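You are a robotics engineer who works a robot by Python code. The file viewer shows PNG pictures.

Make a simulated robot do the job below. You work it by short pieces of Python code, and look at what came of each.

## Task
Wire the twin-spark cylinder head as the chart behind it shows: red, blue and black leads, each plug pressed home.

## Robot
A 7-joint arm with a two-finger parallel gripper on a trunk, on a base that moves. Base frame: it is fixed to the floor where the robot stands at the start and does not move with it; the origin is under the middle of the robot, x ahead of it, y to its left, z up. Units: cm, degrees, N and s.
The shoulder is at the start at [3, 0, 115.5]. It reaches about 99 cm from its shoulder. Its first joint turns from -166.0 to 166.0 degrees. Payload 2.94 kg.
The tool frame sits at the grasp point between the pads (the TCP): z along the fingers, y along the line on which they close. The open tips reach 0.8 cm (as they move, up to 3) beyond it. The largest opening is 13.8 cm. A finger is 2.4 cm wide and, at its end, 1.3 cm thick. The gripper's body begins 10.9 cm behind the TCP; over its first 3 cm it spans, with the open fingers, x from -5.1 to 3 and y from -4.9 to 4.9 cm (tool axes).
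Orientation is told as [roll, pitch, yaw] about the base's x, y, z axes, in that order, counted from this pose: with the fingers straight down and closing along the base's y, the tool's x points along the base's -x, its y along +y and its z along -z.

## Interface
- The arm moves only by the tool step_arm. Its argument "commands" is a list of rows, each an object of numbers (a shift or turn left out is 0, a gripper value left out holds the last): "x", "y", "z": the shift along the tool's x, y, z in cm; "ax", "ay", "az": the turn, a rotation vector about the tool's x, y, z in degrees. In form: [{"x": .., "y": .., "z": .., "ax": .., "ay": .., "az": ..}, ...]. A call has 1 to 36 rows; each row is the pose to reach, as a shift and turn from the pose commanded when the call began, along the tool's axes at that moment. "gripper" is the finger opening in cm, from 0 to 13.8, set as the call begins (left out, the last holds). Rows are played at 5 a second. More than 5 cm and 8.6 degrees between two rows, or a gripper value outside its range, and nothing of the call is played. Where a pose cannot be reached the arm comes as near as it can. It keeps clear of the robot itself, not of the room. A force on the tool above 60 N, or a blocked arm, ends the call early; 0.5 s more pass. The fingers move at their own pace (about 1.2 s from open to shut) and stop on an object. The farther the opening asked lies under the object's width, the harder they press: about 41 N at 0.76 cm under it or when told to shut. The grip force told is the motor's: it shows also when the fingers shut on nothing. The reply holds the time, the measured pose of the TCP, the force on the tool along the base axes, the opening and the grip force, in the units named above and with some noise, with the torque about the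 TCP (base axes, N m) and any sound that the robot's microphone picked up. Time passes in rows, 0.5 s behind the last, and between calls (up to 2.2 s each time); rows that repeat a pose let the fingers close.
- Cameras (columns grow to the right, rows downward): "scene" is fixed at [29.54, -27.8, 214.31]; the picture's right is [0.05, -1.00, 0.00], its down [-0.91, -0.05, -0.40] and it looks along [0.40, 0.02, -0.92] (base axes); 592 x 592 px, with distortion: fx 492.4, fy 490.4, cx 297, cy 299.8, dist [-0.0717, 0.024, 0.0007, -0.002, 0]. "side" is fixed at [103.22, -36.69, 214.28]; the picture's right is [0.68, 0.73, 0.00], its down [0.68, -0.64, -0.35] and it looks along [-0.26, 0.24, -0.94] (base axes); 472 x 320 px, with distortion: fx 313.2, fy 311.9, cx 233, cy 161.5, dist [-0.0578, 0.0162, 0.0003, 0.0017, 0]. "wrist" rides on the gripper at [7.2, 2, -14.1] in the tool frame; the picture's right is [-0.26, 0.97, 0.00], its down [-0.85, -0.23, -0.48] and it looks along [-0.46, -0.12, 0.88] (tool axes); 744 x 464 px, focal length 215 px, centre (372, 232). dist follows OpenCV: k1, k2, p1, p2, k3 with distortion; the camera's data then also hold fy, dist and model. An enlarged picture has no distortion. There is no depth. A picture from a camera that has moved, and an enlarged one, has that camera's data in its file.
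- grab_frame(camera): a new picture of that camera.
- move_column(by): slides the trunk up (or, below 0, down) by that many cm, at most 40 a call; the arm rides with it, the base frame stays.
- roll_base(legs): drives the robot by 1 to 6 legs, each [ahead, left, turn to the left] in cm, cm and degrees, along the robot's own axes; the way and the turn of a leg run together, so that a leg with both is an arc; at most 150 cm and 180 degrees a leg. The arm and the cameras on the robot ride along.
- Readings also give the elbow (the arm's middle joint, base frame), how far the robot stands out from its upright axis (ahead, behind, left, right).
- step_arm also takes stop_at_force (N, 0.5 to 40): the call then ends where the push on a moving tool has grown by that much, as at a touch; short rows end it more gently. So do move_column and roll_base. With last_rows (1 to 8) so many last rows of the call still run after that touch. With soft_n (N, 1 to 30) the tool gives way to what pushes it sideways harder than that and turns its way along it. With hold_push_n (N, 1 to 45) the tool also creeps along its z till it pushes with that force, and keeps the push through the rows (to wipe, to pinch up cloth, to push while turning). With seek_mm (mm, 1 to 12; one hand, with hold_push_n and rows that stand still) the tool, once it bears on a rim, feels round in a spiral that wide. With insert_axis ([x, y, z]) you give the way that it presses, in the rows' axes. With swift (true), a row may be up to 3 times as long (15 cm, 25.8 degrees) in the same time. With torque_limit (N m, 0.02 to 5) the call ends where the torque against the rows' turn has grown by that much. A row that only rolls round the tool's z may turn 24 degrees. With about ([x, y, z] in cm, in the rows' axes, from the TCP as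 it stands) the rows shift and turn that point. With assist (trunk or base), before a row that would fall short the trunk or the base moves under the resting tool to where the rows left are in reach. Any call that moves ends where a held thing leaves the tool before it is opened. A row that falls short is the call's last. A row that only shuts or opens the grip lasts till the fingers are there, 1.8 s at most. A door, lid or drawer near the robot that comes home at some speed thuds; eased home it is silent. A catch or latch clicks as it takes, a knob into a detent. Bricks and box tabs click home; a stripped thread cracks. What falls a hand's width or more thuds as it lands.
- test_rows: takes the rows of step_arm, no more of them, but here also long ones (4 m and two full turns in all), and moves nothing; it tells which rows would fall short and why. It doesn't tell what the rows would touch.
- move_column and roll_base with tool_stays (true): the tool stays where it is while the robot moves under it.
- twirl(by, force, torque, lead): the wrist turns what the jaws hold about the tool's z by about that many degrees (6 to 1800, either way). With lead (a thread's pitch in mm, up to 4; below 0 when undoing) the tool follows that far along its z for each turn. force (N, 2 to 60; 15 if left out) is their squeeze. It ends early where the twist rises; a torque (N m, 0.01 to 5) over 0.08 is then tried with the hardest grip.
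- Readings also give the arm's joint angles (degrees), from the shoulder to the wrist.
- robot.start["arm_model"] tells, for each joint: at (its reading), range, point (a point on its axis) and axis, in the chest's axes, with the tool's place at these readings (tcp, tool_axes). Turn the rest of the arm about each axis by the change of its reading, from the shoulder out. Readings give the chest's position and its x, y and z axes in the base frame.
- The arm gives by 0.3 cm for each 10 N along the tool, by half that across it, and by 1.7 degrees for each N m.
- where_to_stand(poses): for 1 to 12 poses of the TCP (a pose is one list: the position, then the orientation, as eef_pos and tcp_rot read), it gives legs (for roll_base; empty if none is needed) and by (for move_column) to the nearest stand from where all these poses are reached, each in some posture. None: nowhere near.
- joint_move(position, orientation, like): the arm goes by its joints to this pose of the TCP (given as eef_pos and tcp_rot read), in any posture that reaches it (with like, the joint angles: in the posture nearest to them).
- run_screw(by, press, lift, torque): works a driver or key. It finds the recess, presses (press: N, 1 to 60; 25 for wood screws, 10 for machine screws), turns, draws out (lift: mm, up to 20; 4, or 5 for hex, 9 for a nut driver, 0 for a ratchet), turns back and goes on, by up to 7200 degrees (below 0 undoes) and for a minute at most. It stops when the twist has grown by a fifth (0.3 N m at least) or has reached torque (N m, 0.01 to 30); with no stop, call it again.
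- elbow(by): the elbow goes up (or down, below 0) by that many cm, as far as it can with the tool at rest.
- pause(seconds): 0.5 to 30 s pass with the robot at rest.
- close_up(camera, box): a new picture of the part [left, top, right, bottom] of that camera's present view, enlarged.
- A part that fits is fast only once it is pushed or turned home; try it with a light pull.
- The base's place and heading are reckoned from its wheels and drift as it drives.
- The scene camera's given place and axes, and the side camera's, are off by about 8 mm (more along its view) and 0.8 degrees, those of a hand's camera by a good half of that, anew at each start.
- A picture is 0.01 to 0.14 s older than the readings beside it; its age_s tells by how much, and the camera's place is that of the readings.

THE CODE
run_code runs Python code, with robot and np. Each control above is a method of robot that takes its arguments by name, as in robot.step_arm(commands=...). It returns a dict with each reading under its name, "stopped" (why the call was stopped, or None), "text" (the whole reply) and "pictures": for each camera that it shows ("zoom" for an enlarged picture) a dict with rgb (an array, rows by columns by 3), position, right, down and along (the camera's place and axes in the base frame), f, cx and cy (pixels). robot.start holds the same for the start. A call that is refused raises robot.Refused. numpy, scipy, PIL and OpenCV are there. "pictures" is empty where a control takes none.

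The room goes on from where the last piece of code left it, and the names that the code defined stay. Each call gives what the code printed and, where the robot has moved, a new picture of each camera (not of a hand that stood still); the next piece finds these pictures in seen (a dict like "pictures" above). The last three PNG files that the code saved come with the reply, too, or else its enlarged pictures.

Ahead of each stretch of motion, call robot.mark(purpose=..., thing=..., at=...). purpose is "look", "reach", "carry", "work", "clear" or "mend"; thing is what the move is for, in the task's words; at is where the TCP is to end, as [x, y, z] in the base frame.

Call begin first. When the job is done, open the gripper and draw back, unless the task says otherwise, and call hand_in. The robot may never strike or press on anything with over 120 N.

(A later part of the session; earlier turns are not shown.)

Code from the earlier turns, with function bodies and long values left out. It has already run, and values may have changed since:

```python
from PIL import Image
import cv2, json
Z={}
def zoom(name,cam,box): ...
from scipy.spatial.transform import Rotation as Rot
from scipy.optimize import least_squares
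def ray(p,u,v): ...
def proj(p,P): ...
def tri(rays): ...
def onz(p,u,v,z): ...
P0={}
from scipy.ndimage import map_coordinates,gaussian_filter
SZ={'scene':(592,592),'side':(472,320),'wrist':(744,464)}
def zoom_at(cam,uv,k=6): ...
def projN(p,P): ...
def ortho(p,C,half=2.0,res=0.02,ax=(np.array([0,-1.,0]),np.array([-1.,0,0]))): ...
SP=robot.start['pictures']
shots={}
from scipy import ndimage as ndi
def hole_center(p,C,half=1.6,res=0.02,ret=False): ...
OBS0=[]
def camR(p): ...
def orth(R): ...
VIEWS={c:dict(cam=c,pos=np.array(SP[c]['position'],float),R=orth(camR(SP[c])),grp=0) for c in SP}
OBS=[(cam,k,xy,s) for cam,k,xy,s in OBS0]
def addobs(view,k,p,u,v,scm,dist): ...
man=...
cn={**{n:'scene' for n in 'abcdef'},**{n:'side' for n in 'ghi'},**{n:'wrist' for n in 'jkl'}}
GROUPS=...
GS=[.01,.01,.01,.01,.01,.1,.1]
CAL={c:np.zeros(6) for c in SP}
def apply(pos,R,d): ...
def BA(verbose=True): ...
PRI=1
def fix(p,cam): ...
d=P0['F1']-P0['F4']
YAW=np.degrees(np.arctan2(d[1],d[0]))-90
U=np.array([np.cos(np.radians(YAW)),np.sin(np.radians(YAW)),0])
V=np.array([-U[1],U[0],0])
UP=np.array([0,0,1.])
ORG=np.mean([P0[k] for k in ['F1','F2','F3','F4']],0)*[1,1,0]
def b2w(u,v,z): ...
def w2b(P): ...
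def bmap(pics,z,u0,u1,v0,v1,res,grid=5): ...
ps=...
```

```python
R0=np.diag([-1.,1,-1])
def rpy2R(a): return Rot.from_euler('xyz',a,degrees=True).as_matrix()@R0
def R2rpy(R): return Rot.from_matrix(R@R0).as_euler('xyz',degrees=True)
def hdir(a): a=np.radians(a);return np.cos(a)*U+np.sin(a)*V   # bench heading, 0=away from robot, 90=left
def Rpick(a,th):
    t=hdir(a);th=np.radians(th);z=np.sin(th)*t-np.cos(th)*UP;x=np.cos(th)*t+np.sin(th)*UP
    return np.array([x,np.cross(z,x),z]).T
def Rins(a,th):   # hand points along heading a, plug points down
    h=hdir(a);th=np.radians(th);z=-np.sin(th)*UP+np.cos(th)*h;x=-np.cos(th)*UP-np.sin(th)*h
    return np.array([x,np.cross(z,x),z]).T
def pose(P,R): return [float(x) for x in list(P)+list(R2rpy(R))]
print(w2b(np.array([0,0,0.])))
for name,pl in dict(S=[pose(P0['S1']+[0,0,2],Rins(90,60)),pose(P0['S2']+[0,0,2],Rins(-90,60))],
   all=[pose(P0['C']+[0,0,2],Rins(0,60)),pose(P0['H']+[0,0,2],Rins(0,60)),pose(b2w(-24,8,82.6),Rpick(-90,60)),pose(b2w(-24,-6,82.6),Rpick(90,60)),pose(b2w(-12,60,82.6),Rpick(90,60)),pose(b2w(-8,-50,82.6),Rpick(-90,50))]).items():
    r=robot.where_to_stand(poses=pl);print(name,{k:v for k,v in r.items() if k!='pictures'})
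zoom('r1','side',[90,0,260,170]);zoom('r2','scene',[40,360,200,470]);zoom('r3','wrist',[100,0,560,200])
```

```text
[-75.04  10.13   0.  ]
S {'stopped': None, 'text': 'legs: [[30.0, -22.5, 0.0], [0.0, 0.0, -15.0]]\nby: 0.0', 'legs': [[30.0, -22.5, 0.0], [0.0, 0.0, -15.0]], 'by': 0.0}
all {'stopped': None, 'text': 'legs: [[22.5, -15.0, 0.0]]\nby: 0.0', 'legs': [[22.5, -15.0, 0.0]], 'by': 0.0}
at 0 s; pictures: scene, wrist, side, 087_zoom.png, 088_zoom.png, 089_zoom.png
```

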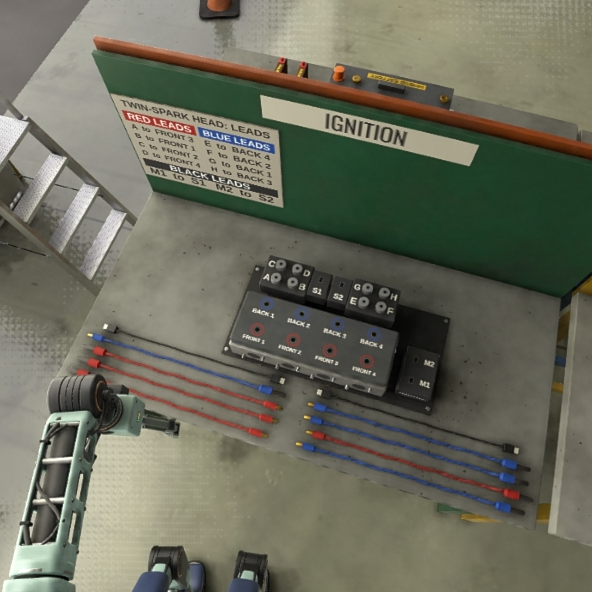

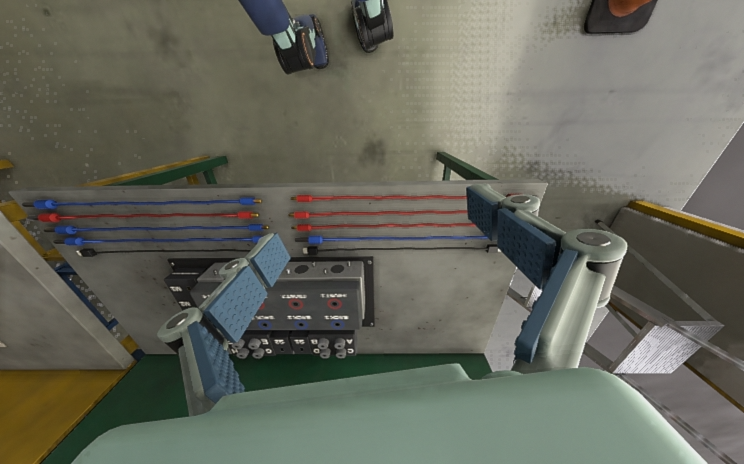

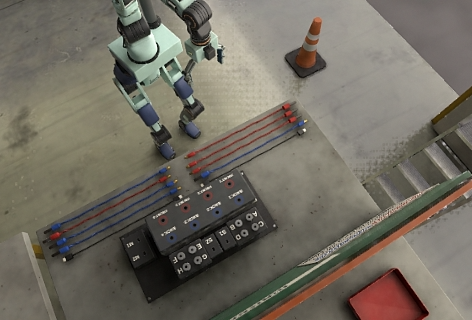

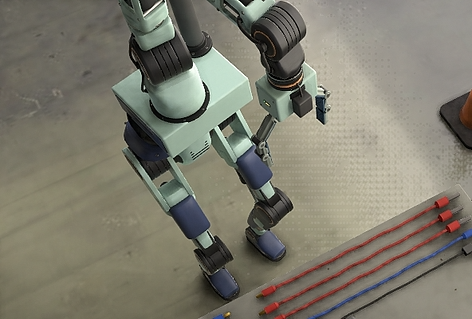

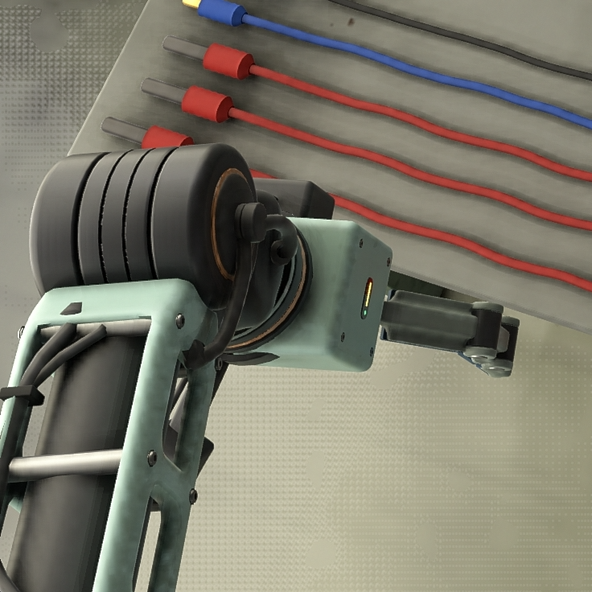

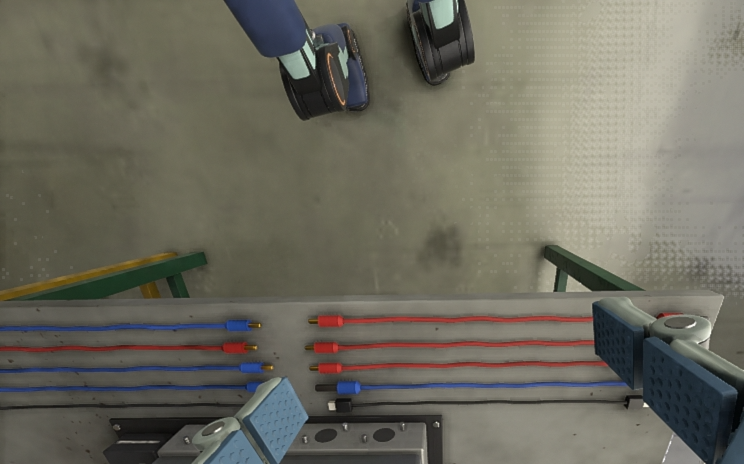

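```python
p=fix(Z['r1'],'side')
for uv in [(250,82),(160,130),(114,86)]: print(onz(p,*uv,99))
print('toe',onz(p,236,297,3),onz(p,278,258,3))
pw=fix(Z['r3'],'wrist')
print('knee',tri([ray(p,256,170),ray(pw,250,20)]))
print('bench front/back edge',w2b(tri([ray(fix(Z['b'],'scene'),503,587),ray(fix(Z['i'],'side'),14,202)])[0]))
AM=robot.start['arm_model']
AX=np.array(AM['axis'],float);AX/=np.linalg.norm(AX,axis=1)[:,None];PT=np.array(AM['point'],float);Q0=np.array(AM['at']);QR=np.array(AM['range'])
def FK(q,allp=False):
    R=np.eye(3);t=np.zeros(3);ax=[];pts=[]
    for i in range(7):
        ax.append(R@AX[i]);pts.append(R@PT[i]+t)
        Ri=Rot.from_rotvec(AX[i]*np.radians(q[i]-Q0[i])).as_matrix()
        t=R@(PT[i]-Ri@PT[i])+t;R=R@Ri
    P=R@np.array(AM['tcp'])+t;Rt=R@np.array(AM['tool_axes']).T
    return (P,Rt,np.array(ax),np.array(pts)) if allp else (P,Rt)
def IK(P,R,q,chest,Rc,it=40):
    P=Rc.T@(P-chest);R=Rc.T@R;q=np.array(q,float)
    for _ in range(it):
        p,r,ax,pts=FK(q,True)
        e=np.r_[(P-p)/30,Rot.from_matrix(R@r.T).as_rotvec()]
        if np.abs(e).max()<1e-4:break
        J=np.vstack([np.cross(ax,p-pts).T/30,ax.T])
        dq=J.T@np.linalg.solve(J@J.T+1e-3*np.eye(6),e)
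        q=np.clip(q+np.degrees(dq)*min(1,0.3/np.abs(dq).max()),QR[:,0],QR[:,1])
    return q,np.linalg.norm(e[:3])*30,np.degrees(np.linalg.norm(e[3:])),Rc@pts[3]+chest
from scipy.spatial.transform import Slerp
def simseq(seq,u,v,zc=115.46):
    chest=b2w(u,v,zc);Rc=np.array([U,V,UP]).T;q=Q0.copy()
    p,r=FK(q);p=Rc@p+chest;r=Rc@r
    for n,P,R in seq:
        sl=Slerp([0,1],Rot.from_matrix([r,R]))
        for s in np.linspace(0,1,12)[1:]:
            q,e1,e2,el=IK(p+(P-p)*s,sl(s).as_matrix(),q,chest,Rc)
        p,r=P,R;print(n,q.round(0),round(e1,1),round(e2,1),w2b(el).round(0))
seq=[('R4',b2w(-12.6,-6.5,82.7),Rpick(90,60)),('H',P0['H']+[0,0,2],Rins(-45,60)),('boot',b2w(-6,-48,82.7),Rpick(-120,50)),('B3',P0['B3']+[0,0,2],Rins(0,50)),
('L1',b2w(-24,8,82.7),Rpick(-90,60)),('C',P0['C']+[0,0,2],Rins(45,60)),('boot',b2w(-6,48,82.7),Rpick(120,50)),('F2',P0['F2']+[0,0,2],Rins(0,50)),
('R1',b2w(-24,-6.5,82.7),Rpick(90,60)),('S2',P0['S2']+[0,0,2],Rins(-90,60)),('boot',b2w(-6,-42,82.7),Rpick(-120,50)),('M2',P0['M2']+[0,0,2],Rins(90,50))]
simseq(seq,-49,0)
```

```text
[ 8.97 17.23 99.  ]
[ 4.78 -8.37 99.  ]
[-14.45  -8.54  99.  ]
toe [ 10.   -12.13   3.  ] [ 8.75 11.37  3.  ]
knee (array([ 28.08,  -0.77, 102.84]), [4.027783107582481, 4.02778310758249])
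bench front/back edge [-26.6  -67.27  80.78]
R4 [ 44.  62.   2. 105.  41.  68.  12.] 0.0 0.0 [-22. -23. 129.]
H [-12.  46. -27.  85.  -1.  28.  43.] 0.0 0.0 [-18.   5. 138.]
boot [ 19.  70. -19.  75. -44.  50. -53.] 0.0 0.0 [-13. -13. 125.]
B3 [ 25.  27.  20. 129.   8. -14. -19.] 0.0 0.0 [-28.  -7. 146.]
L1 [-84.  66. -31. 117.  -2.  55. -33.] 0.0 0.0 [-41.  34. 127.]
C [-11.  44.  -9.  85.  45.  35. -73.] 0.0 0.0 [-19.   5. 139.]
boot [-37.  68.  -9.  75.  72.  64.  43.] 0.0 0.0 [-18.  20. 126.]
F2 [ -1.  19.   9. 143.  22. -23. -15.] 0.0 0.0 [-31.   1. 148.]
R1 [ 72.  61.  19. 119.  17.  54.  18.] 0.0 0.0 [-35. -31. 130.]
S2 [-16.  61. -15.  54. -18.  70. 105.] 0.0 0.0 [-14.   8. 130.]
boot [ 23.  65.  -3.  83. -60.  58. -40.] 0.0 0.0 [-15. -14. 128.]
M2 [  54.   82.   46.   37.  -13.   93. -122.] 0.0 0.0 [-23. -28. 118.]
at 0 s; pictures: none, as the robot has not moved
```

```python
zoom('pad0a','wrist',[220,220,344,297]);zoom('pad0b','wrist',[440,170,564,247])
LAST=robot.start
def st(r,show=True):
    global LAST
    LAST=r
    if show:
        print('t',r['clock'],'stop',r['stopped'],'| bench',w2b(r['eef_pos']),'rot',r['tcp_rot'],'F',r['wrist_force'],'T',r['ft_torque'],'gap',r['finger_gap'],r['finger_force'],'q',r['joint angles'])
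        known=('clock','eef_pos','tcp_rot','wrist_force','ft_torque','finger_gap','finger_force','joint angles','elbow','trunk travel','robot x','stands out','chest ')
        for l in r['text'].split('\n'):
            if not l.startswith(known): print('   >',l)
    return r
def cur(): return np.array(LAST['eef_pos'],float),rpy2R(LAST['tcp_rot'])
tgt=b2w(-49,0,0);dd=tgt[:2]-np.array(LAST['robot x, y, heading'][:2])
a=np.radians(-YAW/2);leg=np.array([[np.cos(a),-np.sin(a)],[np.sin(a),np.cos(a)]])@dd
print(leg)
robot.mark(purpose='reach',thing='blue lead',at=[float(x) for x in tgt+43.5*U+5*V+118.6*UP])
r=st(robot.roll_base(legs=[[float(leg[0]),float(leg[1]),float(YAW)]]))
print(r['text']);print(w2b(np.r_[r['robot x, y, heading'][:2],0]))
```

```text
[ 25.07 -13.09]
t 2.2 stop None | bench [ -6.19   5.27 118.67] rot [0.0, 0.0, -13.9] F [0.6, 0.5, -0.6] T [-0.02, -0.02, -0.01] gap 13.81 0.1 q [10.9, 3.5, 18.8, 101.0, -1.2, 75.7, 8.2]
clock: 2.2
eef_pos: [65.65, -21.31, 118.67]
tcp_rot: [0.0, 0.0, -13.9]
wrist_force: [0.6, 0.5, -0.6]
ft_torque: [-0.02, -0.02, -0.01]
finger_gap: 13.81
finger_force: 0.1
joint angles: [10.9, 3.5, 18.8, 101.0, -1.2, 75.7, 8.2]
elbow: [31.04, -17.77, 151.2]
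trunk travel left (down, up): [-37.5, 7.9]
robot x, y, heading: [23.1, -15.96, -14.0]
stands out: [48.1, 28.3, 28.3, 28.3]
chest position: [22.8, -15.97, 115.56]
chest axes: [[0.9711, -0.2385, -0.0002], [0.2385, 0.9711, 0.0001], [0.0001, -0.0001, 1.0]]
[-48.77   0.21   0.  ]
at 2 s; pictures: scene, wrist, side, 091_zoom.png, 092_zoom.png
```

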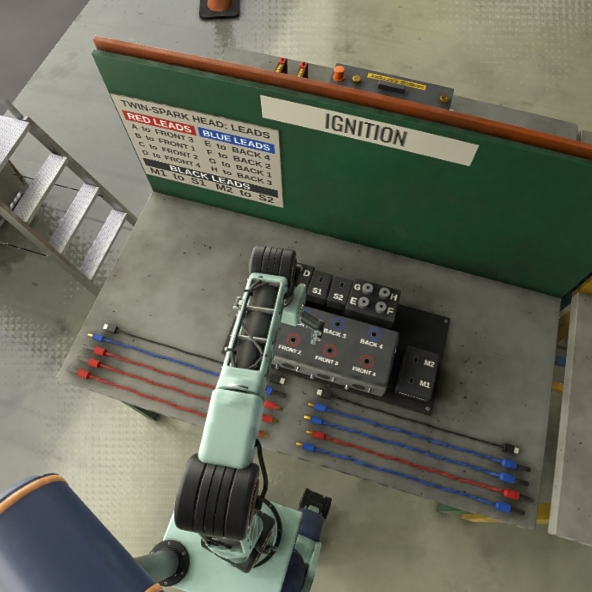

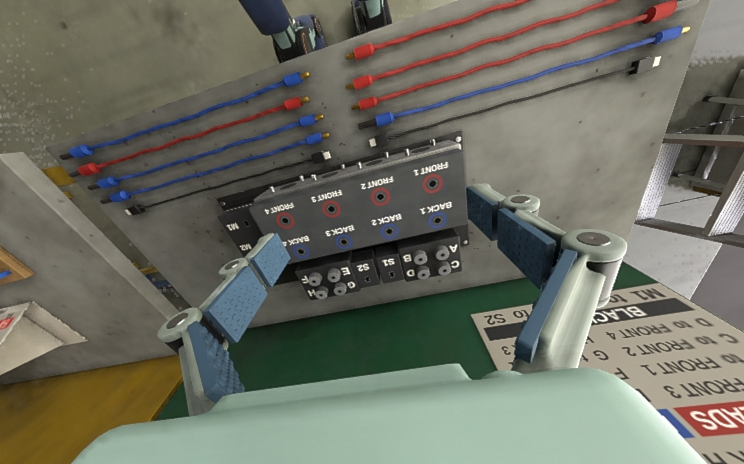

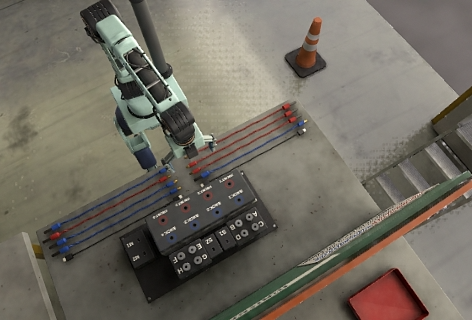

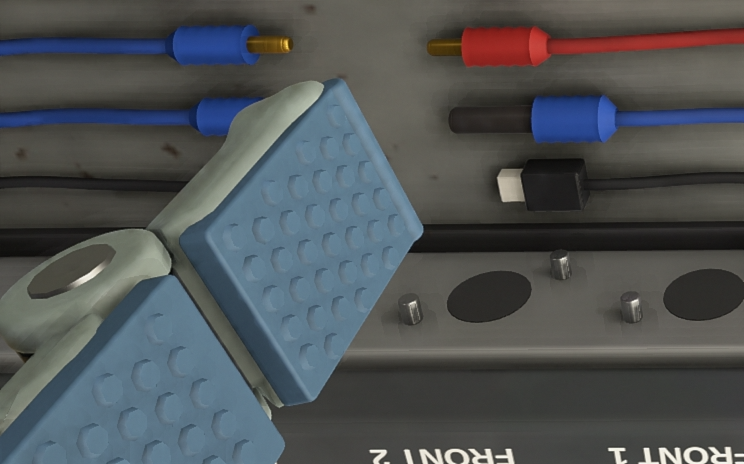

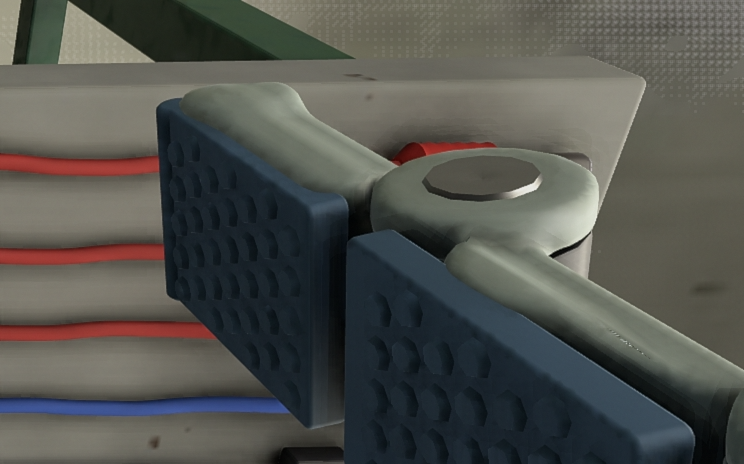

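```python
def wzooms(cam,base,pts,k=4,mar=1.8):
    # enlarged pictures that cover the given 3D points; returns list of (pic, [keys])
    W,H=SZ[cam];w=W/k;h=H/k;b=fix(base,cam)
    info={}
    for kk,P in pts.items():
        dep=(P-b['position'])@b['along']
        if dep<3: continue
        uv=projN(b,P);m=mar*b['f']/dep*1.2
        if m<uv[0]<W-m and m<uv[1]<H-m: info[kk]=(uv,min(m,h/2-1))
    out=[]
    while info:
        best=None
        for k1,(a,m1) in info.items():
            for k2,(c,m2) in info.items():
                l=np.clip(a[0]-m1,0,W-w);t=np.clip(c[1]-m2,0,H-h)
                ins=[q for q,(e,m) in info.items() if e[0]-m>=l-1e-6 and e[0]+m<=l+w+1e-6 and e[1]-m>=t-1e-6 and e[1]+m<=t+h+1e-6]
                if best is None or len(ins)>len(best[2]): best=(l,t,ins)
        l,t,ins=best
        if not ins: break
        p=robot.close_up(camera=cam,box=[int(l),int(t),int(l+w),int(t+h)])['pictures']['zoom']
        out.append((p,ins))
        for q in ins: info.pop(q)
    return out
def blob_near(p,C,half=2.2,res=0.02,search=0.9):
    im=gaussian_filter(ortho(p,C,half,res).astype(float).mean(2),12)
    n=im.shape[0];c=(n-1)/2;yy,xx=np.mgrid[:n,:n]
    im[np.hypot(yy-c,xx-c)*res>search]=999
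    y,x=np.unravel_index(im.argmin(),im.shape)
    return np.asarray(C)+np.array([-(y-c)*res,-(x-c)*res,0])
def addview(name,base,keys,search=0.3,k=4):
    zs=wzooms('wrist',base,{q:P0[q] for q in keys},k)
    ps=[base]+[z[0] for z in zs]
    VIEWS[name]=dict(cam='wrist',pos=np.mean([p['position'] for p in ps],0),R=orth(np.mean([camR(p) for p in ps],0)),grp=1)
    OBS[:]=[o for o in OBS if o[0]!=name]
    tiles=[]
    for p,ins in zs:
        pf=fix(p,'wrist')
        for q in ins:
            C=blob_near(pf,P0[q],search=search);Q,a=hole_center(pf,C);Q,a=hole_center(pf,Q)
            dia=2*np.sqrt(a/np.pi);exp=0.85 if len(q)==1 else (1.29 if q[0] in 'SM' else 1.35)
            ok=abs(dia/exp-1)<0.07
            print(q,(w2b(Q)-w2b(P0[q]))[:2],round(dia,2),'' if ok else 'REJ',end=' | ')
            if ok:
                uv=projN(pf,Q);addobs(name,q,p,uv[0],uv[1],0.025,np.linalg.norm(Q-pf['position']))
            t=ortho(pf,Q,1.6,0.04);cv2.putText(t,q,(0,12),0,.45,(255,255,0));tiles.append(t)
    print()
    if tiles: Image.fromarray(np.hstack(tiles)).save('t.png')
HOLES=[k for k in P0 if k[0] not in 'bto']
addview('w1',seen['wrist'],[h for h in HOLES if h not in('B4','M2')],search=0.7)
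```

```text
B1 [0.23 0.1 ] 1.31  | B2 [0.22 0.13] 1.3  | B3 [0.21 0.17] 1.3  | F3 [0.25 0.17] 1.31  | F4 [0.26 0.22] 1.3  | A [0.19 0.1 ] 0.83  | B [0.18 0.12] 0.82  | C [0.17 0.1 ] 0.81  | D [0.17 0.11] 0.81  | E [0.16 0.2 ] 0.81  | F [0.15 0.23] 0.8  | G [0.13 0.2 ] 0.79  | H [0.13 0.24] 0.79  | S1 [0.16 0.14] 1.23  | S2 [0.16 0.17] 1.23  | F1 [0.26 0.09] 1.32  | F2 [0.25 0.11] 1.31  | M1 [0.26 0.33] 1.24  |
at 2 s; pictures: t.png
```

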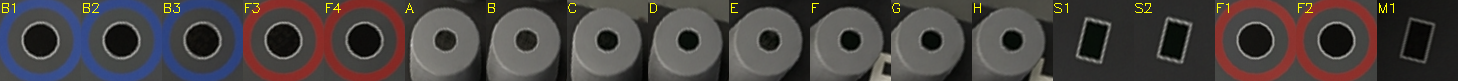

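```python
BA()
# nominal wrist camera in the tool frame
P,R=np.array(robot.start['eef_pos']),rpy2R(robot.start['tcp_rot'])
print(R.T@(SP['wrist']['position']-P),R.T@camR(SP['wrist']))
P,R=cur();CT=R.T@(seen['wrist']['position']-P);CR=orth(R.T@camR(seen['wrist']));print(CT,CR)
CT=np.array([7.2,2,-14.1])
zc=-CT/np.linalg.norm(CT)
def tcam(p):
    pos,Rr=apply(CT,CR,CAL['wrist']);q=dict(p);q.update(position=pos,right=Rr[:,0],down=Rr[:,1],along=Rr[:,2]);return q
def onplane(p,u,v,n,c):
    o,d=ray(p,u,v);n=np.array(n,float);return o+d*(c-o@n)/(d@n)
for n,y,uvs in (('pad0a',-6.9,[(343,80),(424,233),(315,400),(208,232)]),('pad0b',6.9,[(158,105),(167,295),(308,428),(312,205)])):
    for uv in uvs: print(n,onplane(tcam(Z[n]),*uv,[0,1,0],y))
```

```text
scene [-0.03 -0.37 -0.5   0.16 -0.68 -0.11] [0.42 0.42 0.84 0.16 0.18 0.28]
side [-0.48 -0.35  0.18  0.43 -0.35  0.96] [0.44 0.49 0.85 0.17 0.15 0.29]
wrist [ 0.04  0.01  0.18  0.09 -0.34 -0.35] [0.31 0.32 0.46 0.12 0.16 0.27]
g [ 0.4  -0.09  0.05] {'scene': np.float64(0.21), 'wrist': np.float64(0.18), 'side': np.float64(0.31), 'w1': np.float64(0.14)}
A [ 89.28 -17.35  94.45] [0.47 0.35 0.7 ]
B [ 88.13 -21.95  94.45] [0.46 0.35 0.7 ]
B1 [ 81.62 -15.33  93.48] [0.42 0.34 0.71]
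B2 [ 79.23 -24.93  93.48] [0.41 0.34 0.71]
B3 [ 76.84 -34.53  93.48] [0.4  0.37 0.71]
B4 [ 74.45 -44.11  93.48] [0.4  0.42 0.71]
C [ 93.5  -18.4   94.45] [0.5  0.36 0.7 ]
D [ 92.35 -23.    94.45] [0.49 0.36 0.7 ]
E [ 83.3  -41.34  94.45] [0.44 0.41 0.7 ]
F [ 82.15 -45.94  94.45] [0.44 0.44 0.7 ]
F1 [ 74.13 -13.47  93.48] [0.38 0.33 0.71]
F2 [ 71.74 -23.07  93.48] [0.37 0.33 0.71]
F3 [ 69.35 -32.67  93.48] [0.37 0.35 0.71]
F4 [ 66.96 -42.26  93.48] [0.38 0.4  0.71]
G [ 87.52 -42.39  94.45] [0.47 0.43 0.7 ]
H [ 86.37 -47.    94.45] [0.47 0.45 0.7 ]
M1 [ 64.32 -54.85  87.04] [0.4  0.49 0.77]
M2 [ 70.08 -56.29  87.04] [0.42 0.51 0.77]
S1 [ 89.98 -29.64  92.97] [0.47 0.37 0.71]
S2 [ 88.54 -35.41  92.97] [0.47 0.39 0.71]
boltBL [ 97.92 -10.33  82.03] [0.55 0.39 0.82]
boltBR [ 83.87 -66.64  82.03] [0.51 0.61 0.82]
boltFL [71.91 -3.9  82.03] [0.42 0.38 0.82]
boltFR [ 57.96 -60.21  82.03] [0.43 0.55 0.82]
oL2 [65.45 32.95 82.43] [0.49 0.65 0.82]
oL3 [69.07 32.1  82.44] [0.5  0.64 0.82]
oL4 [73.31 33.71 82.01] [0.51 0.65 0.83]
oR1 [ 33.65 -78.28  82.44] [0.55 0.72 0.81]
oR2 [ 36.82 -80.81  82.44] [0.54 0.74 0.81]
oR3 [ 40.73 -80.09  82.45] [0.52 0.73 0.81]
oR4 [ 44.3  -80.98  82.43] [0.51 0.74 0.81]
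tL1 [ 48.63 -16.94  81.99] [0.39 0.35 0.83]
tL2 [ 52.5  -19.42  82.01] [0.38 0.35 0.83]
tL3 [ 56.09 -20.25  82.01] [0.38 0.35 0.83]
tR1 [ 46.84 -25.99  82.01] [0.39 0.36 0.83]
tR2 [ 50.01 -28.49  82.03] [0.39 0.37 0.82]
tR3 [ 53.91 -27.72  82.01] [0.38 0.36 0.82]
[  7.21   1.89 -14.21] [[-0.26 -0.85 -0.46]
 [ 0.96 -0.23 -0.13]
 [ 0.   -0.48  0.88]]
[  7.13   2.01 -14.12] [[-0.26 -0.85 -0.46]
 [ 0.97 -0.23 -0.12]
 [-0.   -0.48  0.88]]
pad0a [ 1.54 -6.9   0.09]
pad0a [-0.82 -6.9   0.06]
pad0a [-0.68 -6.9  -3.27]
pad0a [ 1.63 -6.9  -3.26]
pad0b [1.49 6.9  0.1 ]
pad0b [-0.95  6.9   0.19]
pad0b [-0.7   6.9  -3.33]
pad0b [ 1.66  6.9  -3.42]
at 2 s; pictures: none, as the robot has not moved
```

```python
from scipy.interpolate import BSpline
r=robot.close_up(camera='wrist',box=[300,100,424,177]);print(r.keys(),r['pictures']['zoom']['position'],Z['pad0a']['position'],Z['pad0b']['position'],seen['wrist']['position'],LAST['pictures'].keys())
d=P0['F1']-P0['F4'];YAW=np.degrees(np.arctan2(d[1],d[0]))-90
U=np.array([np.cos(np.radians(YAW)),np.sin(np.radians(YAW)),0]);V=np.array([-U[1],U[0],0])
ORG=np.mean([P0[k] for k in ['F1','F2','F3','F4']],0)*[1,1,0]
RB=np.array([U,V,UP]).T;RT=np.diag([1.,-1,-1])
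GP=np.array([-0.5,0,2.2])   # grasp point in tool frame
def s2R(s): return RB@Rot.from_euler('ZYX',[s[3],-s[4],s[5]],degrees=True).as_matrix()@RT
def s2pose(s):
    R=s2R(s);return b2w(*s[:3])-R@GP,R
def pose2s(P,R):
    e=Rot.from_matrix(RB.T@R@RT).as_euler('ZYX',degrees=True)
    return np.r_[w2b(P+R@GP),e[0]%360,-e[1],e[2]]
def curs(): return pose2s(*cur())
def path(ctrl,vmax=4.2,wmax=7.5,e0=2,e1=3,s0=None):
    C=np.array([curs() if s0 is None else s0]+[list(c)+[0]*(6-len(c)) for c in ctrl],float)
    k=min(3,len(C)-1);kn=np.r_[[0]*k,np.linspace(0,1,len(C)-k+1),[1]*k]
    sp=BSpline(kn,C,k);tt=np.linspace(0,1,400);S=sp(tt)
    ps=[s2pose(s) for s in S];Pp=np.array([p[0] for p in ps]);Rr=Rot.from_matrix([p[1] for p in ps])
    dl=np.maximum(np.maximum(np.linalg.norm(np.diff(Pp,axis=0),axis=1),np.linalg.norm(np.diff(S[:,:3],axis=0),axis=1))/vmax,np.degrees((Rr[:-1].inv()*Rr[1:]).magnitude())/wmax)
    L=np.r_[0,np.cumsum(dl+1e-9)]
    n=1
    while True:
        i=np.arange(1,n+1);w=np.minimum(1,np.minimum(i/(e0+1),(n+1-i)/(e1+1)))
        if w.sum()>=L[-1]:break
        n+=1
    return sp(np.interp(np.cumsum(w)/w.sum()*L[-1],L,tt))
def torows(S,ref=None):
    P,R=cur() if ref is None else ref;rows=[]
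    for s in S:
        p,r=s2pose(s);d=R.T@(p-P);a=np.degrees(Rot.from_matrix(R.T@r).as_rotvec())
        rows.append(dict(zip(['x','y','z','ax','ay','az'],[round(float(x),3) for x in np.r_[d,a]])))
    return rows
def test(S):
    r=robot.test_rows(commands=torows(S));print(len(S),'rows:',r['text'])
def mark(purpose,thing,s): robot.mark(purpose=purpose,thing=thing,at=[round(float(x),1) for x in s2pose(np.r_[s,[0]*(6-len(s))])[0]])
def go(S,**kw):
    assert len(S)<=36,len(S)
    return st(robot.step_arm(commands=torows(S),**kw))
ps=[fix(Z[n],'scene') for n in 'a']
print(curs())
for k in('tR1','tR2','tR3','tL1','tL2','tL3'): print(k,w2b(P0[k]))
S=path([[-10,-3,106,130,30],[-12.6,-7,96,90,60],[-12.6,-7,89,90,60]])
print(S);test(S)
```

```text
dict_keys(['stopped', 'text', '6.00 times; it has an f, cx and cy of its own', 'pictures']) [ 59.21 -17.65 132.79] [ 35.79   6.92 132.83] [ 35.79   6.92 132.83] [ 59.21 -17.65 132.79] dict_keys([])
[ -5.84   5.18 116.47 180.09  -0.     0.  ]
tR1 [-23.45  -3.9   82.01]
tR2 [-19.77  -5.57  82.03]
tR3 [-16.18  -3.88  82.01]
tL1 [-23.91   5.31  81.99]
tL2 [-19.55   3.83  82.01]
tL3 [-15.87   3.9   82.01]
[[ -6.01   4.85 116.04 178.04   1.23   0.  ]
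 [ -6.34   4.19 115.18 173.95   3.71   0.  ]
 [ -6.84   3.23 113.87 167.83   7.46   0.  ]
 [ -7.33   2.29 112.55 161.74  11.25   0.  ]
 [ -7.81   1.39 111.21 155.68  15.08   0.  ]
 [ -8.28   0.5  109.84 149.64  18.95   0.  ]
 [ -8.75  -0.35 108.45 143.62  22.85   0.  ]
 [ -9.2   -1.18 107.02 137.63  26.79   0.  ]
 [ -9.65  -1.99 105.55 131.66  30.77   0.  ]
 [-10.09  -2.78 104.02 125.71  34.78   0.  ]
 [-10.52  -3.54 102.43 119.78  38.82   0.  ]
 [-10.95  -4.27 100.74 113.88  42.9    0.  ]
 [-11.37  -4.98  98.91 108.01  47.01   0.  ]
 [-11.78  -5.67  96.88 102.16  51.16   0.  ]
 [-12.18  -6.32  94.44  96.33  55.35   0.  ]
 [-12.46  -6.79  91.95  92.05  58.48   0.  ]
 [-12.58  -6.97  90.    90.26  59.81   0.  ]
 [-12.6   -7.    89.    90.    60.     0.  ]]
18 rows: every row is in reach
at 2 s; pictures: scene, wrist, side, 098_zoom.png
```

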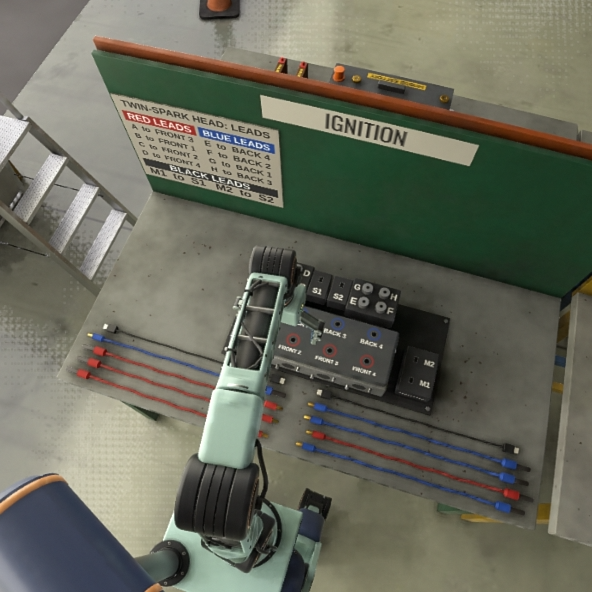

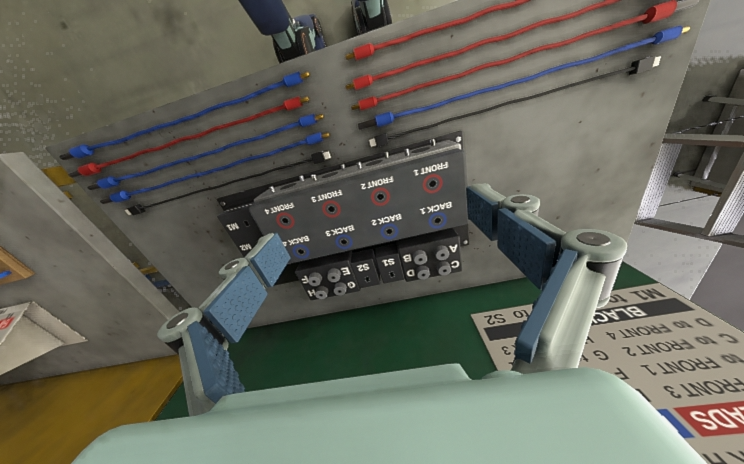

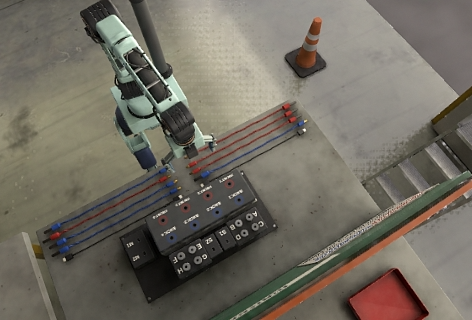

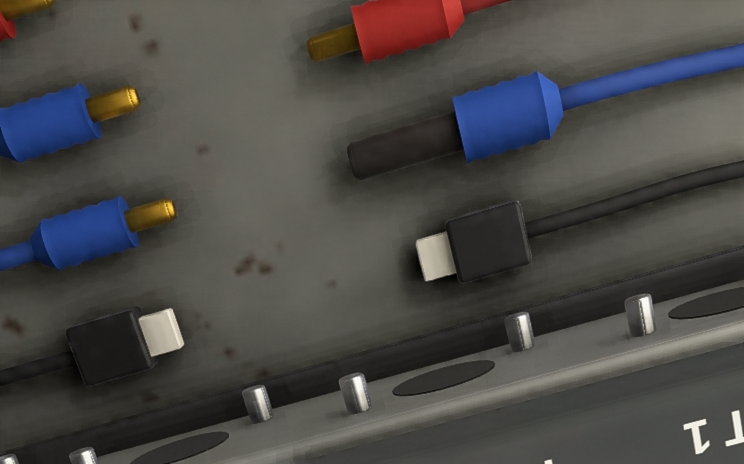

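```python
mark('reach','blue lead',S[-1])
r=go(S,gripper=2.5)
print(curs())
```

```text
t 6.3 stop None | bench [-12.39  -8.7   90.42] rot [0.1, 60.2, -103.7] F [-0.2, 0.1, 1.1] T [0.06, -0.03, -0.03] gap 2.49 0.0 q [45.2, 51.8, 1.4, 106.0, 39.0, 76.0, 17.0]
   > joints allow a turn about the tool's z of: [170.0, -270.0]
[-12.4   -7.04  88.89  90.29  60.2   -0.1 ]
at 6 s; pictures: scene, wrist, side
```

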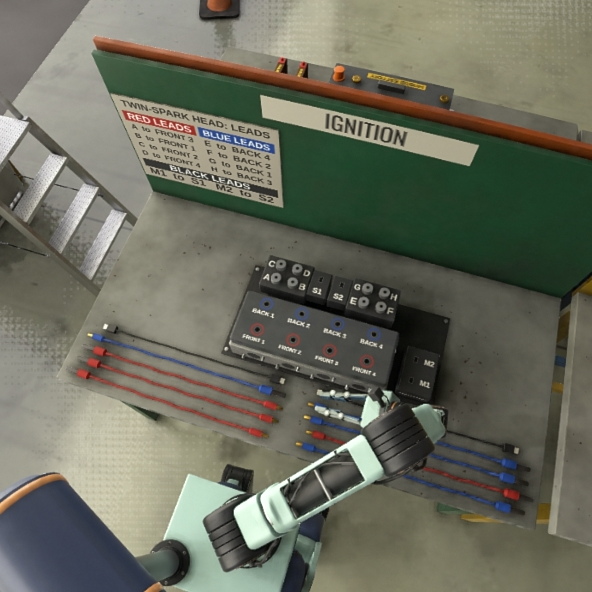

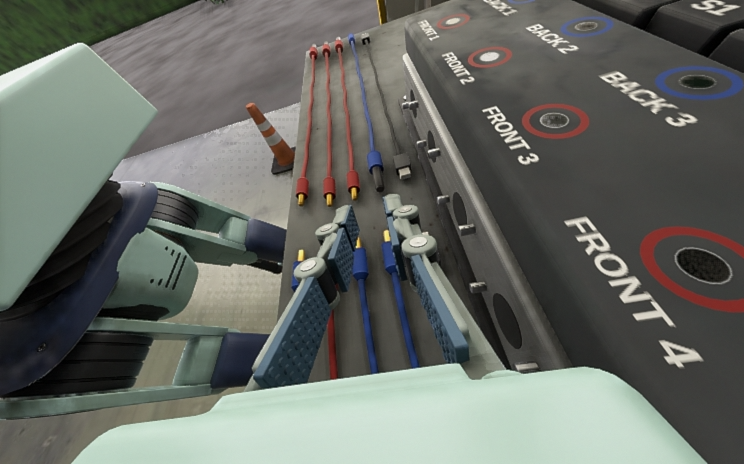

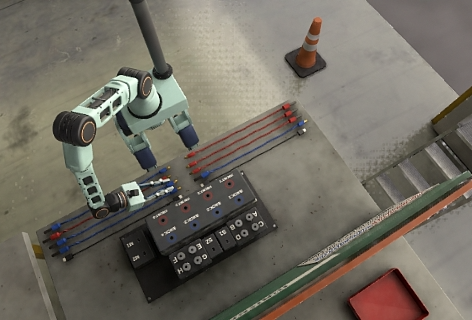

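```python
def ring_center(p,C,col):
    res=0.02;half=2.6
    for it in range(3):
        im=ortho(p,C,half,res).astype(float)
        s=(im[...,0]-im[...,1:].mean(2)) if col=='r' else (im[...,2]-im[...,:2].mean(2))
        s=gaussian_filter(s,1.5);n=s.shape[0];c=(n-1)/2
        rr=np.arange(0.8,2.4,0.02);pts=[]
        top=np.percentile(s,93);bg=np.median(s)
        for a in np.radians(np.arange(0,360,6)):
            pr=map_coordinates(s,[c+rr*np.sin(a)/res,c+rr*np.cos(a)/res],order=1)
            w=np.clip((pr-bg)/(top-bg)-0.4,0,0.3)
            wd=w.sum()/0.3*0.02
            if 0.25<wd<0.7: 
                r0=(w*rr).sum()/w.sum();pts.append([r0*np.cos(a),r0*np.sin(a)])
        pts=np.array(pts)
        if len(pts)<25: return C,0,9
        f=least_squares(lambda x:np.hypot(*(pts-x[:2]).T)-x[2],[0,0,1.4],loss='soft_l1',f_scale=.02)
        C=np.asarray(C)+np.array([-f.x[1],-f.x[0],0])
    return C,f.x[2],np.median(np.abs(f.fun))
def addrings(name,base,keys,k=3,clear=True):
    zs=wzooms('wrist',base,{q:P0[q] for q in keys},k,mar=1.2)
    VIEWS[name]=dict(cam='wrist',pos=np.array(base['position']),R=orth(camR(base)),grp=1)
    if clear: OBS[:]=[o for o in OBS if o[0]!=name]
    tiles=[]
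    for p,ins in zs:
        pf=fix(p,'wrist')
        for q in ins:
            Q,rad,e=ring_center(pf,P0[q],'r' if q[0]=='F' else 'b')
            print(q,(w2b(Q)-w2b(P0[q]))[:2],round(rad,2),round(e,3),end=' | ')
            if e<0.04:
                uv=projN(pf,Q);addobs(name,q,p,uv[0],uv[1],0.025,np.linalg.norm(Q-pf['position']))
            t=ortho(pf,Q,2.4,0.04);cv2.putText(t,q,(0,12),0,.45,(255,255,0));tiles.append(t)
    print()
    if tiles: Image.fromarray(np.hstack(tiles)).save('t.png')
W2=seen['wrist']
addrings('w2',W2,['F1','F2','F3','F4','B2','B3'])
p=zoom('f2','wrist',[300,185,440,272]);Image.fromarray(p['rgb']).save('a.png')
p=zoom('f2s','scene',[290,360,390,460]);Image.fromarray(p['rgb']).save('b.png')
P,R=cur();print(R.T@(W2['position']-P),R.T@camR(W2))
```

```text
F1 [ 0.09 -1.12] 1.5 0.011 | F2 [ 0.06 -1.04] 1.5 0.008 | F3 [ 0.04 -0.88] 1.49 0.003 | B2 [-0.14 -1.09] 1.49 0.009 | F4 [ 0.03 -0.66] 1.48 0.004 | B3 [-0.19 -0.91] 1.48 0.006 | 
[  7.24   1.86 -14.2 ] [[-0.26 -0.85 -0.46]
 [ 0.96 -0.23 -0.13]
 [ 0.   -0.48  0.88]]
at 6 s; pictures: t.png, a.png, b.png
```

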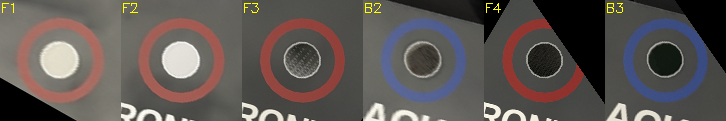

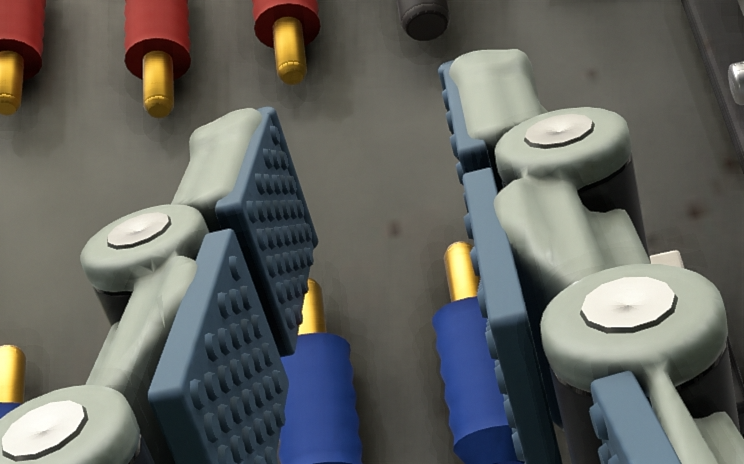

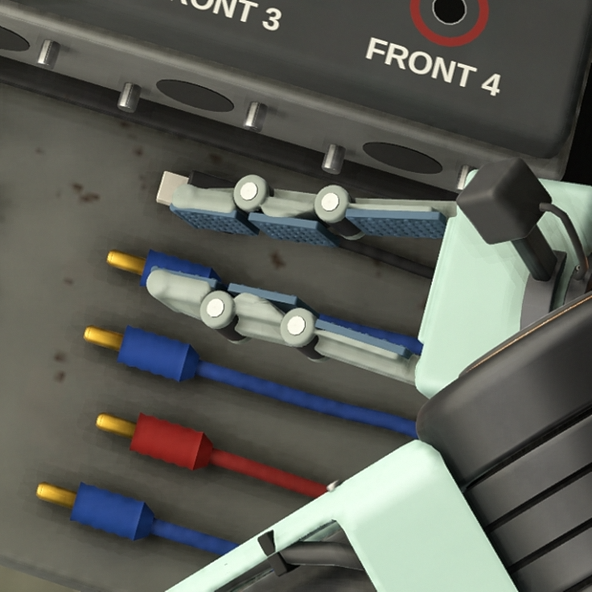

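```python
BA()
RELS=[]
for r_,p_ in ((robot.start,SP['wrist']),(LAST,W2)):
    R=rpy2R(r_['tcp_rot']);RELS.append((R.T@(p_['position']-np.array(r_['eef_pos'])),R.T@camR(p_)))
print(LAST['pictures']['wrist']['position'],W2['position'],LAST['chest position'],LAST['robot x, y, heading'])
np.set_printoptions(precision=4);print([x[1] for x in RELS],CR);np.set_printoptions(precision=2)
for y,uvs in ((-1.25,[(274,108),(318,243),(293,352),(240,203)]),(-1.35,[(274,108),(318,243),(293,352),(240,203)]),(1.3,[(439,65),(458,160)])):
    print(y,[onplane(tcam(Z['f2']),*uv,[0,1,0],y) for uv in uvs])
```

```text
scene [ 0.26 -0.12 -0.37  0.2  -0.73 -0.32] [0.32 0.35 0.58 0.15 0.14 0.14]
side [-0.56 -0.28  0.3   0.35 -0.4   0.74] [0.35 0.39 0.57 0.16 0.12 0.14]
wrist [-0.19 -0.17  0.54 -0.03 -0.21 -0.55] [0.25 0.1  0.35 0.09 0.07 0.13]
g [ 0.21 -0.14  0.04] {'scene': np.float64(0.21), 'wrist': np.float64(0.19), 'side': np.float64(0.3), 'w1': np.float64(0.15), 'w2': np.float64(0.15)}
A [ 89.29 -17.49  94.05] [0.32 0.16 0.35]
B [ 88.16 -22.11  94.05] [0.32 0.16 0.35]
B1 [ 81.62 -15.5   93.06] [0.3  0.15 0.35]
B2 [ 79.25 -25.13  93.06] [0.29 0.15 0.35]
B3 [ 76.9  -34.75  93.06] [0.28 0.16 0.35]
B4 [ 74.54 -44.36  93.06] [0.28 0.18 0.35]
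C [ 93.53 -18.52  94.05] [0.34 0.16 0.35]
D [ 92.39 -23.14  94.05] [0.33 0.16 0.35]
E [ 83.39 -41.55  94.05] [0.3  0.18 0.35]
F [ 82.26 -46.16  94.05] [0.3  0.19 0.35]
F1 [ 74.1  -13.66  93.06] [0.28 0.15 0.35]
F2 [ 71.75 -23.28  93.06] [0.27 0.15 0.35]
F3 [ 69.39 -32.92  93.06] [0.26 0.15 0.35]
F4 [ 67.03 -42.54  93.06] [0.26 0.17 0.35]
G [ 87.63 -42.58  94.05] [0.31 0.19 0.35]
H [ 86.5  -47.21  94.05] [0.31 0.2  0.35]
M1 [ 64.44 -55.17  86.6 ] [0.26 0.21 0.36]
M2 [ 70.22 -56.58  86.6 ] [0.28 0.22 0.36]
S1 [ 90.04 -29.8   92.57] [0.32 0.17 0.35]
S2 [ 88.62 -35.59  92.57] [0.32 0.17 0.35]
boltBL [ 97.94 -10.43  81.61] [0.37 0.19 0.39]
boltBR [ 84.07 -66.9   81.61] [0.33 0.28 0.39]
boltFL [71.83 -4.08 81.61] [0.32 0.21 0.39]
boltFR [ 58.08 -60.55  81.61] [0.28 0.26 0.39]
oL2 [65.24 32.81 81.95] [0.34 0.35 0.4 ]
oL3 [68.87 31.98 81.95] [0.35 0.35 0.4 ]
oL4 [73.12 33.6  81.54] [0.36 0.35 0.41]
oR1 [ 33.8  -78.77  81.96] [0.29 0.34 0.4 ]
oR2 [ 36.98 -81.29  81.95] [0.29 0.35 0.4 ]
oR3 [ 40.9  -80.55  81.96] [0.29 0.35 0.4 ]
oR4 [ 44.49 -81.44  81.95] [0.29 0.35 0.4 ]
tL1 [ 48.58 -17.24  81.52] [0.26 0.19 0.41]
tL2 [ 52.47 -19.71  81.53] [0.26 0.19 0.41]
tL3 [ 56.07 -20.52  81.53] [0.27 0.19 0.41]
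tR1 [ 46.82 -26.31  81.53] [0.26 0.19 0.41]
tR2 [ 50.01 -28.81  81.56] [0.26 0.19 0.41]
tR3 [ 53.91 -28.03  81.54] [0.27 0.19 0.41]
Traceback (most recent call last):
  File "code19", line 6, in <module>
    print(LAST['pictures']['wrist']['position'],W2['position'],LAST['chest position'],LAST['robot x, y, heading'])
          ~~~~~~~~~~~~~~~~^^^^^^^^^
KeyError: 'wrist'
at 6 s; pictures: none, as the robot has not moved
```

```python
import inspect
np.set_printoptions(precision=4);print([x[1] for x in RELS],CR);np.set_printoptions(precision=2)
al=np.array([-7.2,-2,14.1-0.35]);
CRm=orth(np.mean([x[1] for x in RELS]+[CR],0));zc=CRm[:,2];xr=np.cross(zc,[0,0,1.]);xr/=np.linalg.norm(xr);xr*=np.sign(xr[1])
CR=np.array([xr,np.cross(zc,xr),zc]).T
np.set_printoptions(precision=4);print(CR);np.set_printoptions(precision=2)
FOBS=[]
def fo(n,gap,side,items):
    for (u,v),sx,base in items:
        p=Z[n];FOBS.append((np.array([(u-p['cx'])/p['f'],(v-p['cy'])/p['f']]),gap,side,sx,base))
fo('pad0a',13.8,-1,[((343,80),1,0),((424,233),-1,0),((315,400),-1,1),((208,232),1,1)])
fo('pad0b',13.8,1,[((158,105),1,0),((167,295),-1,0),((308,428),-1,1),((312,205),1,1)])
fo('f2',2.5,-1,[((274,108),1,0),((318,243),-1,0),((293,352),-1,1),((240,203),1,1)])
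fo('f2',2.5,1,[((439,65),1,0),((458,160),1,1)])
FP=np.array([1.2,.1,0.7,2.9,3.4,0.1,0,0])
def fres(c,fp):
    w,d0,z0,z1,L,d1,t0,t1=fp;pos,R=apply(CT,CR,c);r=[]
    for xy,gap,side,sx,base in FOBS:
        o=gap>10
        P=np.array([sx*w,side*(gap/2+(d0 if o else d1)+base*(t0 if o else t1)),(z0 if o else z1)-base*L])
        q=(P-pos)@R;r+=list((q[:2]/q[2]-xy)*q[2]/0.05)
    return np.r_[r,(w-1.17)/.05,(z0-.75)/.1,(d0-.1)/.15,(d1-d0)/.05,t0/.1,t1/.1]
def BA(verbose=True):
    global FP
    keys=sorted({o[1] for o in OBS}); cams=['scene','side','wrist']
    wv=[v for v in VIEWS if VIEWS[v]['cam']=='wrist']
    x0=np.concatenate([CAL[c] for c in cams]+[np.zeros(6*len(wv)),np.zeros(3)]+[P0[k] for k in keys]+[FP])
    n0=18+6*len(wv)
    ki={k:i for i,k in enumerate(keys)}
    byv={v:[o for o in OBS if o[0]==v] for v in VIEWS}
    arr={v:(np.array([ki[o[1]] for o in l],int),np.array([o[2] for o in l]),np.array([o[3] for o in l])) for v,l in byv.items() if l}
    def f(x,det=False):
        r=[];P=x[n0+3:-8].reshape(-1,3);dd={}
        for v,(ii,xy,s) in arr.items():
            V_=VIEWS[v];ci=cams.index(V_['cam'])
            pos,R=apply(V_['pos'],V_['R'],x[6*ci:6*ci+6])
            if V_['cam']=='wrist':
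                j=18+6*wv.index(v);pos,R=apply(pos,R,x[j:j+6])
                if V_['grp']==0:
                    g=x[n0:n0+3];Rg=Rot.from_euler('z',g[2],degrees=True).as_matrix();pos=Rg@pos+[g[0],g[1],0];R=Rg@R
            q=(P[ii]-pos)@R
            e=(q[:,:2]/q[:,2:]-xy)/s[:,None];r.append(e.ravel());dd[v]=round(float(np.sqrt((e**2).mean())),2)
        fr=fres(x[12:18],x[-8:]);r.append(fr);dd['fing']=round(float(np.sqrt((fr**2).mean())),2)
        if det: return dd
        r.append(x[0:6]/[.8,.8,1.2,.6,.6,.6]);r.append(x[6:12]/[.8,.8,1.2,.6,.6,.6]);r.append(x[12:18]/[.35,.35,.5,.35,.35,.35])
        r.append((x[18:n0].reshape(-1,6)/[.02,.02,.02,.04,.04,.04]).ravel());r.append(x[n0:n0+3]/[2,2,2])
        for g,s in zip(GROUPS,GS):
            z=np.array([P[ki[k],2] for k in g if k in ki]);r.append((z-z.mean())/s)
        return np.concatenate(r)
    S=least_squares(f,x0,loss='soft_l1',f_scale=2)
    x=S.x;cov=np.linalg.pinv(S.jac.T@S.jac);sd=np.sqrt(np.diag(cov));FP=x[-8:]
    for i,c in enumerate(cams):
        CAL[c]=x[6*i:6*i+6]
        if verbose: print(c,CAL[c],sd[6*i:6*i+6])
    for k in keys: P0[k]=x[n0+3+3*ki[k]:n0+6+3*ki[k]]
    if verbose:
        print('g',x[n0:n0+3],f(x,True),'FP',FP)
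        print('views',{v:x[18+6*i:24+6*i].round(2) for i,v in enumerate(wv)})
        for k in ['F1','F4','C','H','S1','M1','tR3','boltFL']: print(k,w2b(P0[k]),sd[n0+3+3*ki[k]:n0+6+3*ki[k]])
BA()
```

```text
[array([[-0.263 , -0.8489, -0.4583],
       [ 0.9648, -0.2312, -0.1253],
       [ 0.0004, -0.4752,  0.8799]]), array([[-0.2636, -0.8484, -0.4591],
       [ 0.9646, -0.2311, -0.1268],
       [ 0.0015, -0.4763,  0.8793]])] [[-0.2611 -0.8493 -0.4587]
 [ 0.9653 -0.2301 -0.1234]
 [-0.0008 -0.475   0.88  ]]
[[-0.2632 -0.8487 -0.4587]
 [ 0.9647 -0.2316 -0.1252]
 [ 0.     -0.4755  0.8797]]
scene [ 0.14 -0.3  -0.36  0.21 -0.73 -0.31] [0.3  0.32 0.35 0.14 0.13 0.09]
side [-0.2  -0.08  0.13  0.32 -0.36  0.74] [0.22 0.34 0.37 0.16 0.11 0.09]
wrist [ 0.15 -0.13  0.92 -0.05 -0.23 -0.54] [0.02 0.05 0.1  0.06 0.06 0.08]
g [ 0.13 -0.1   0.05] {'scene': 0.22, 'wrist': 0.21, 'side': 0.3, 'w1': 0.24, 'w2': 0.33, 'fing': 0.61} FP [1.19 0.04 0.86 2.96 3.19 0.04 0.14 0.11]
views {'wrist': array([ 0.  , -0.01,  0.01,  0.1 ,  0.03,  0.02]), 'w1': array([-0.01,  0.01, -0.03, -0.03, -0.07, -0.02]), 'w2': array([ 0.01, -0.01,  0.01, -0.03,  0.02,  0.  ])}
F1 [ 0.35 14.94 92.59] [0.06 0.04 0.07]
F4 [  0.47 -14.93  92.59] [0.05 0.08 0.07]
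C [20.47 14.91 93.59] [0.1  0.06 0.07]
H [ 20.57 -14.76  93.59] [0.09 0.1  0.07]
S1 [19.8   3.07 92.1 ] [0.09 0.07 0.07]
M1 [  1.01 -27.86  86.09] [0.06 0.12 0.09]
tR3 [-15.84  -3.96  81.  ] [0.12 0.13 0.17]
boltFL [-4.19 23.73 81.09] [0.18 0.13 0.15]
at 6 s; pictures: none, as the robot has not moved
```

```python
def setframe():
    global YAW,U,V,ORG,RB
    d=(P0['F1']-P0['F4'])+(P0['B1']-P0['B4'])+(P0['C']-P0['H']);YAW=np.degrees(np.arctan2(d[1],d[0]))-90
    U=np.array([np.cos(np.radians(YAW)),np.sin(np.radians(YAW)),0]);V=np.array([-U[1],U[0],0])
    ORG=np.mean([P0[k] for k in ['F1','F2','F3','F4']],0)*[1,1,0];RB=np.array([U,V,UP]).T
setframe();print(YAW,ORG)
def zoomP(cam,P,k=6,base=None):
    b=fix((base or seen)[cam] if cam=='wrist' else SP[cam],cam)
    return fix(zoom_at(cam,projN(b,P),k),cam)
pw=zoomP('wrist',b2w(-14,6,81));pw2=zoomP('wrist',b2w(-14.5,-7,81))
Image.fromarray(np.vstack([pw['rgb'],pw2['rgb']])).save('a.png')
pss=zoomP('scene',b2w(-14,0,81));psd=zoomP('side',b2w(-15,2,81))
pw1=fix(r1z:=dict(np.load('/dev/null') if 0 else {}) or Z['j'],'wrist')
Image.fromarray(np.vstack([bmap([p],81.0,-22,-6,-12,12,0.025,1) for p in (pss,psd)])).save('b.png')
```

```text
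-13.780507743370904 [ 70.95 -27.96   0.  ]
at 6 s; pictures: a.png, b.png
```

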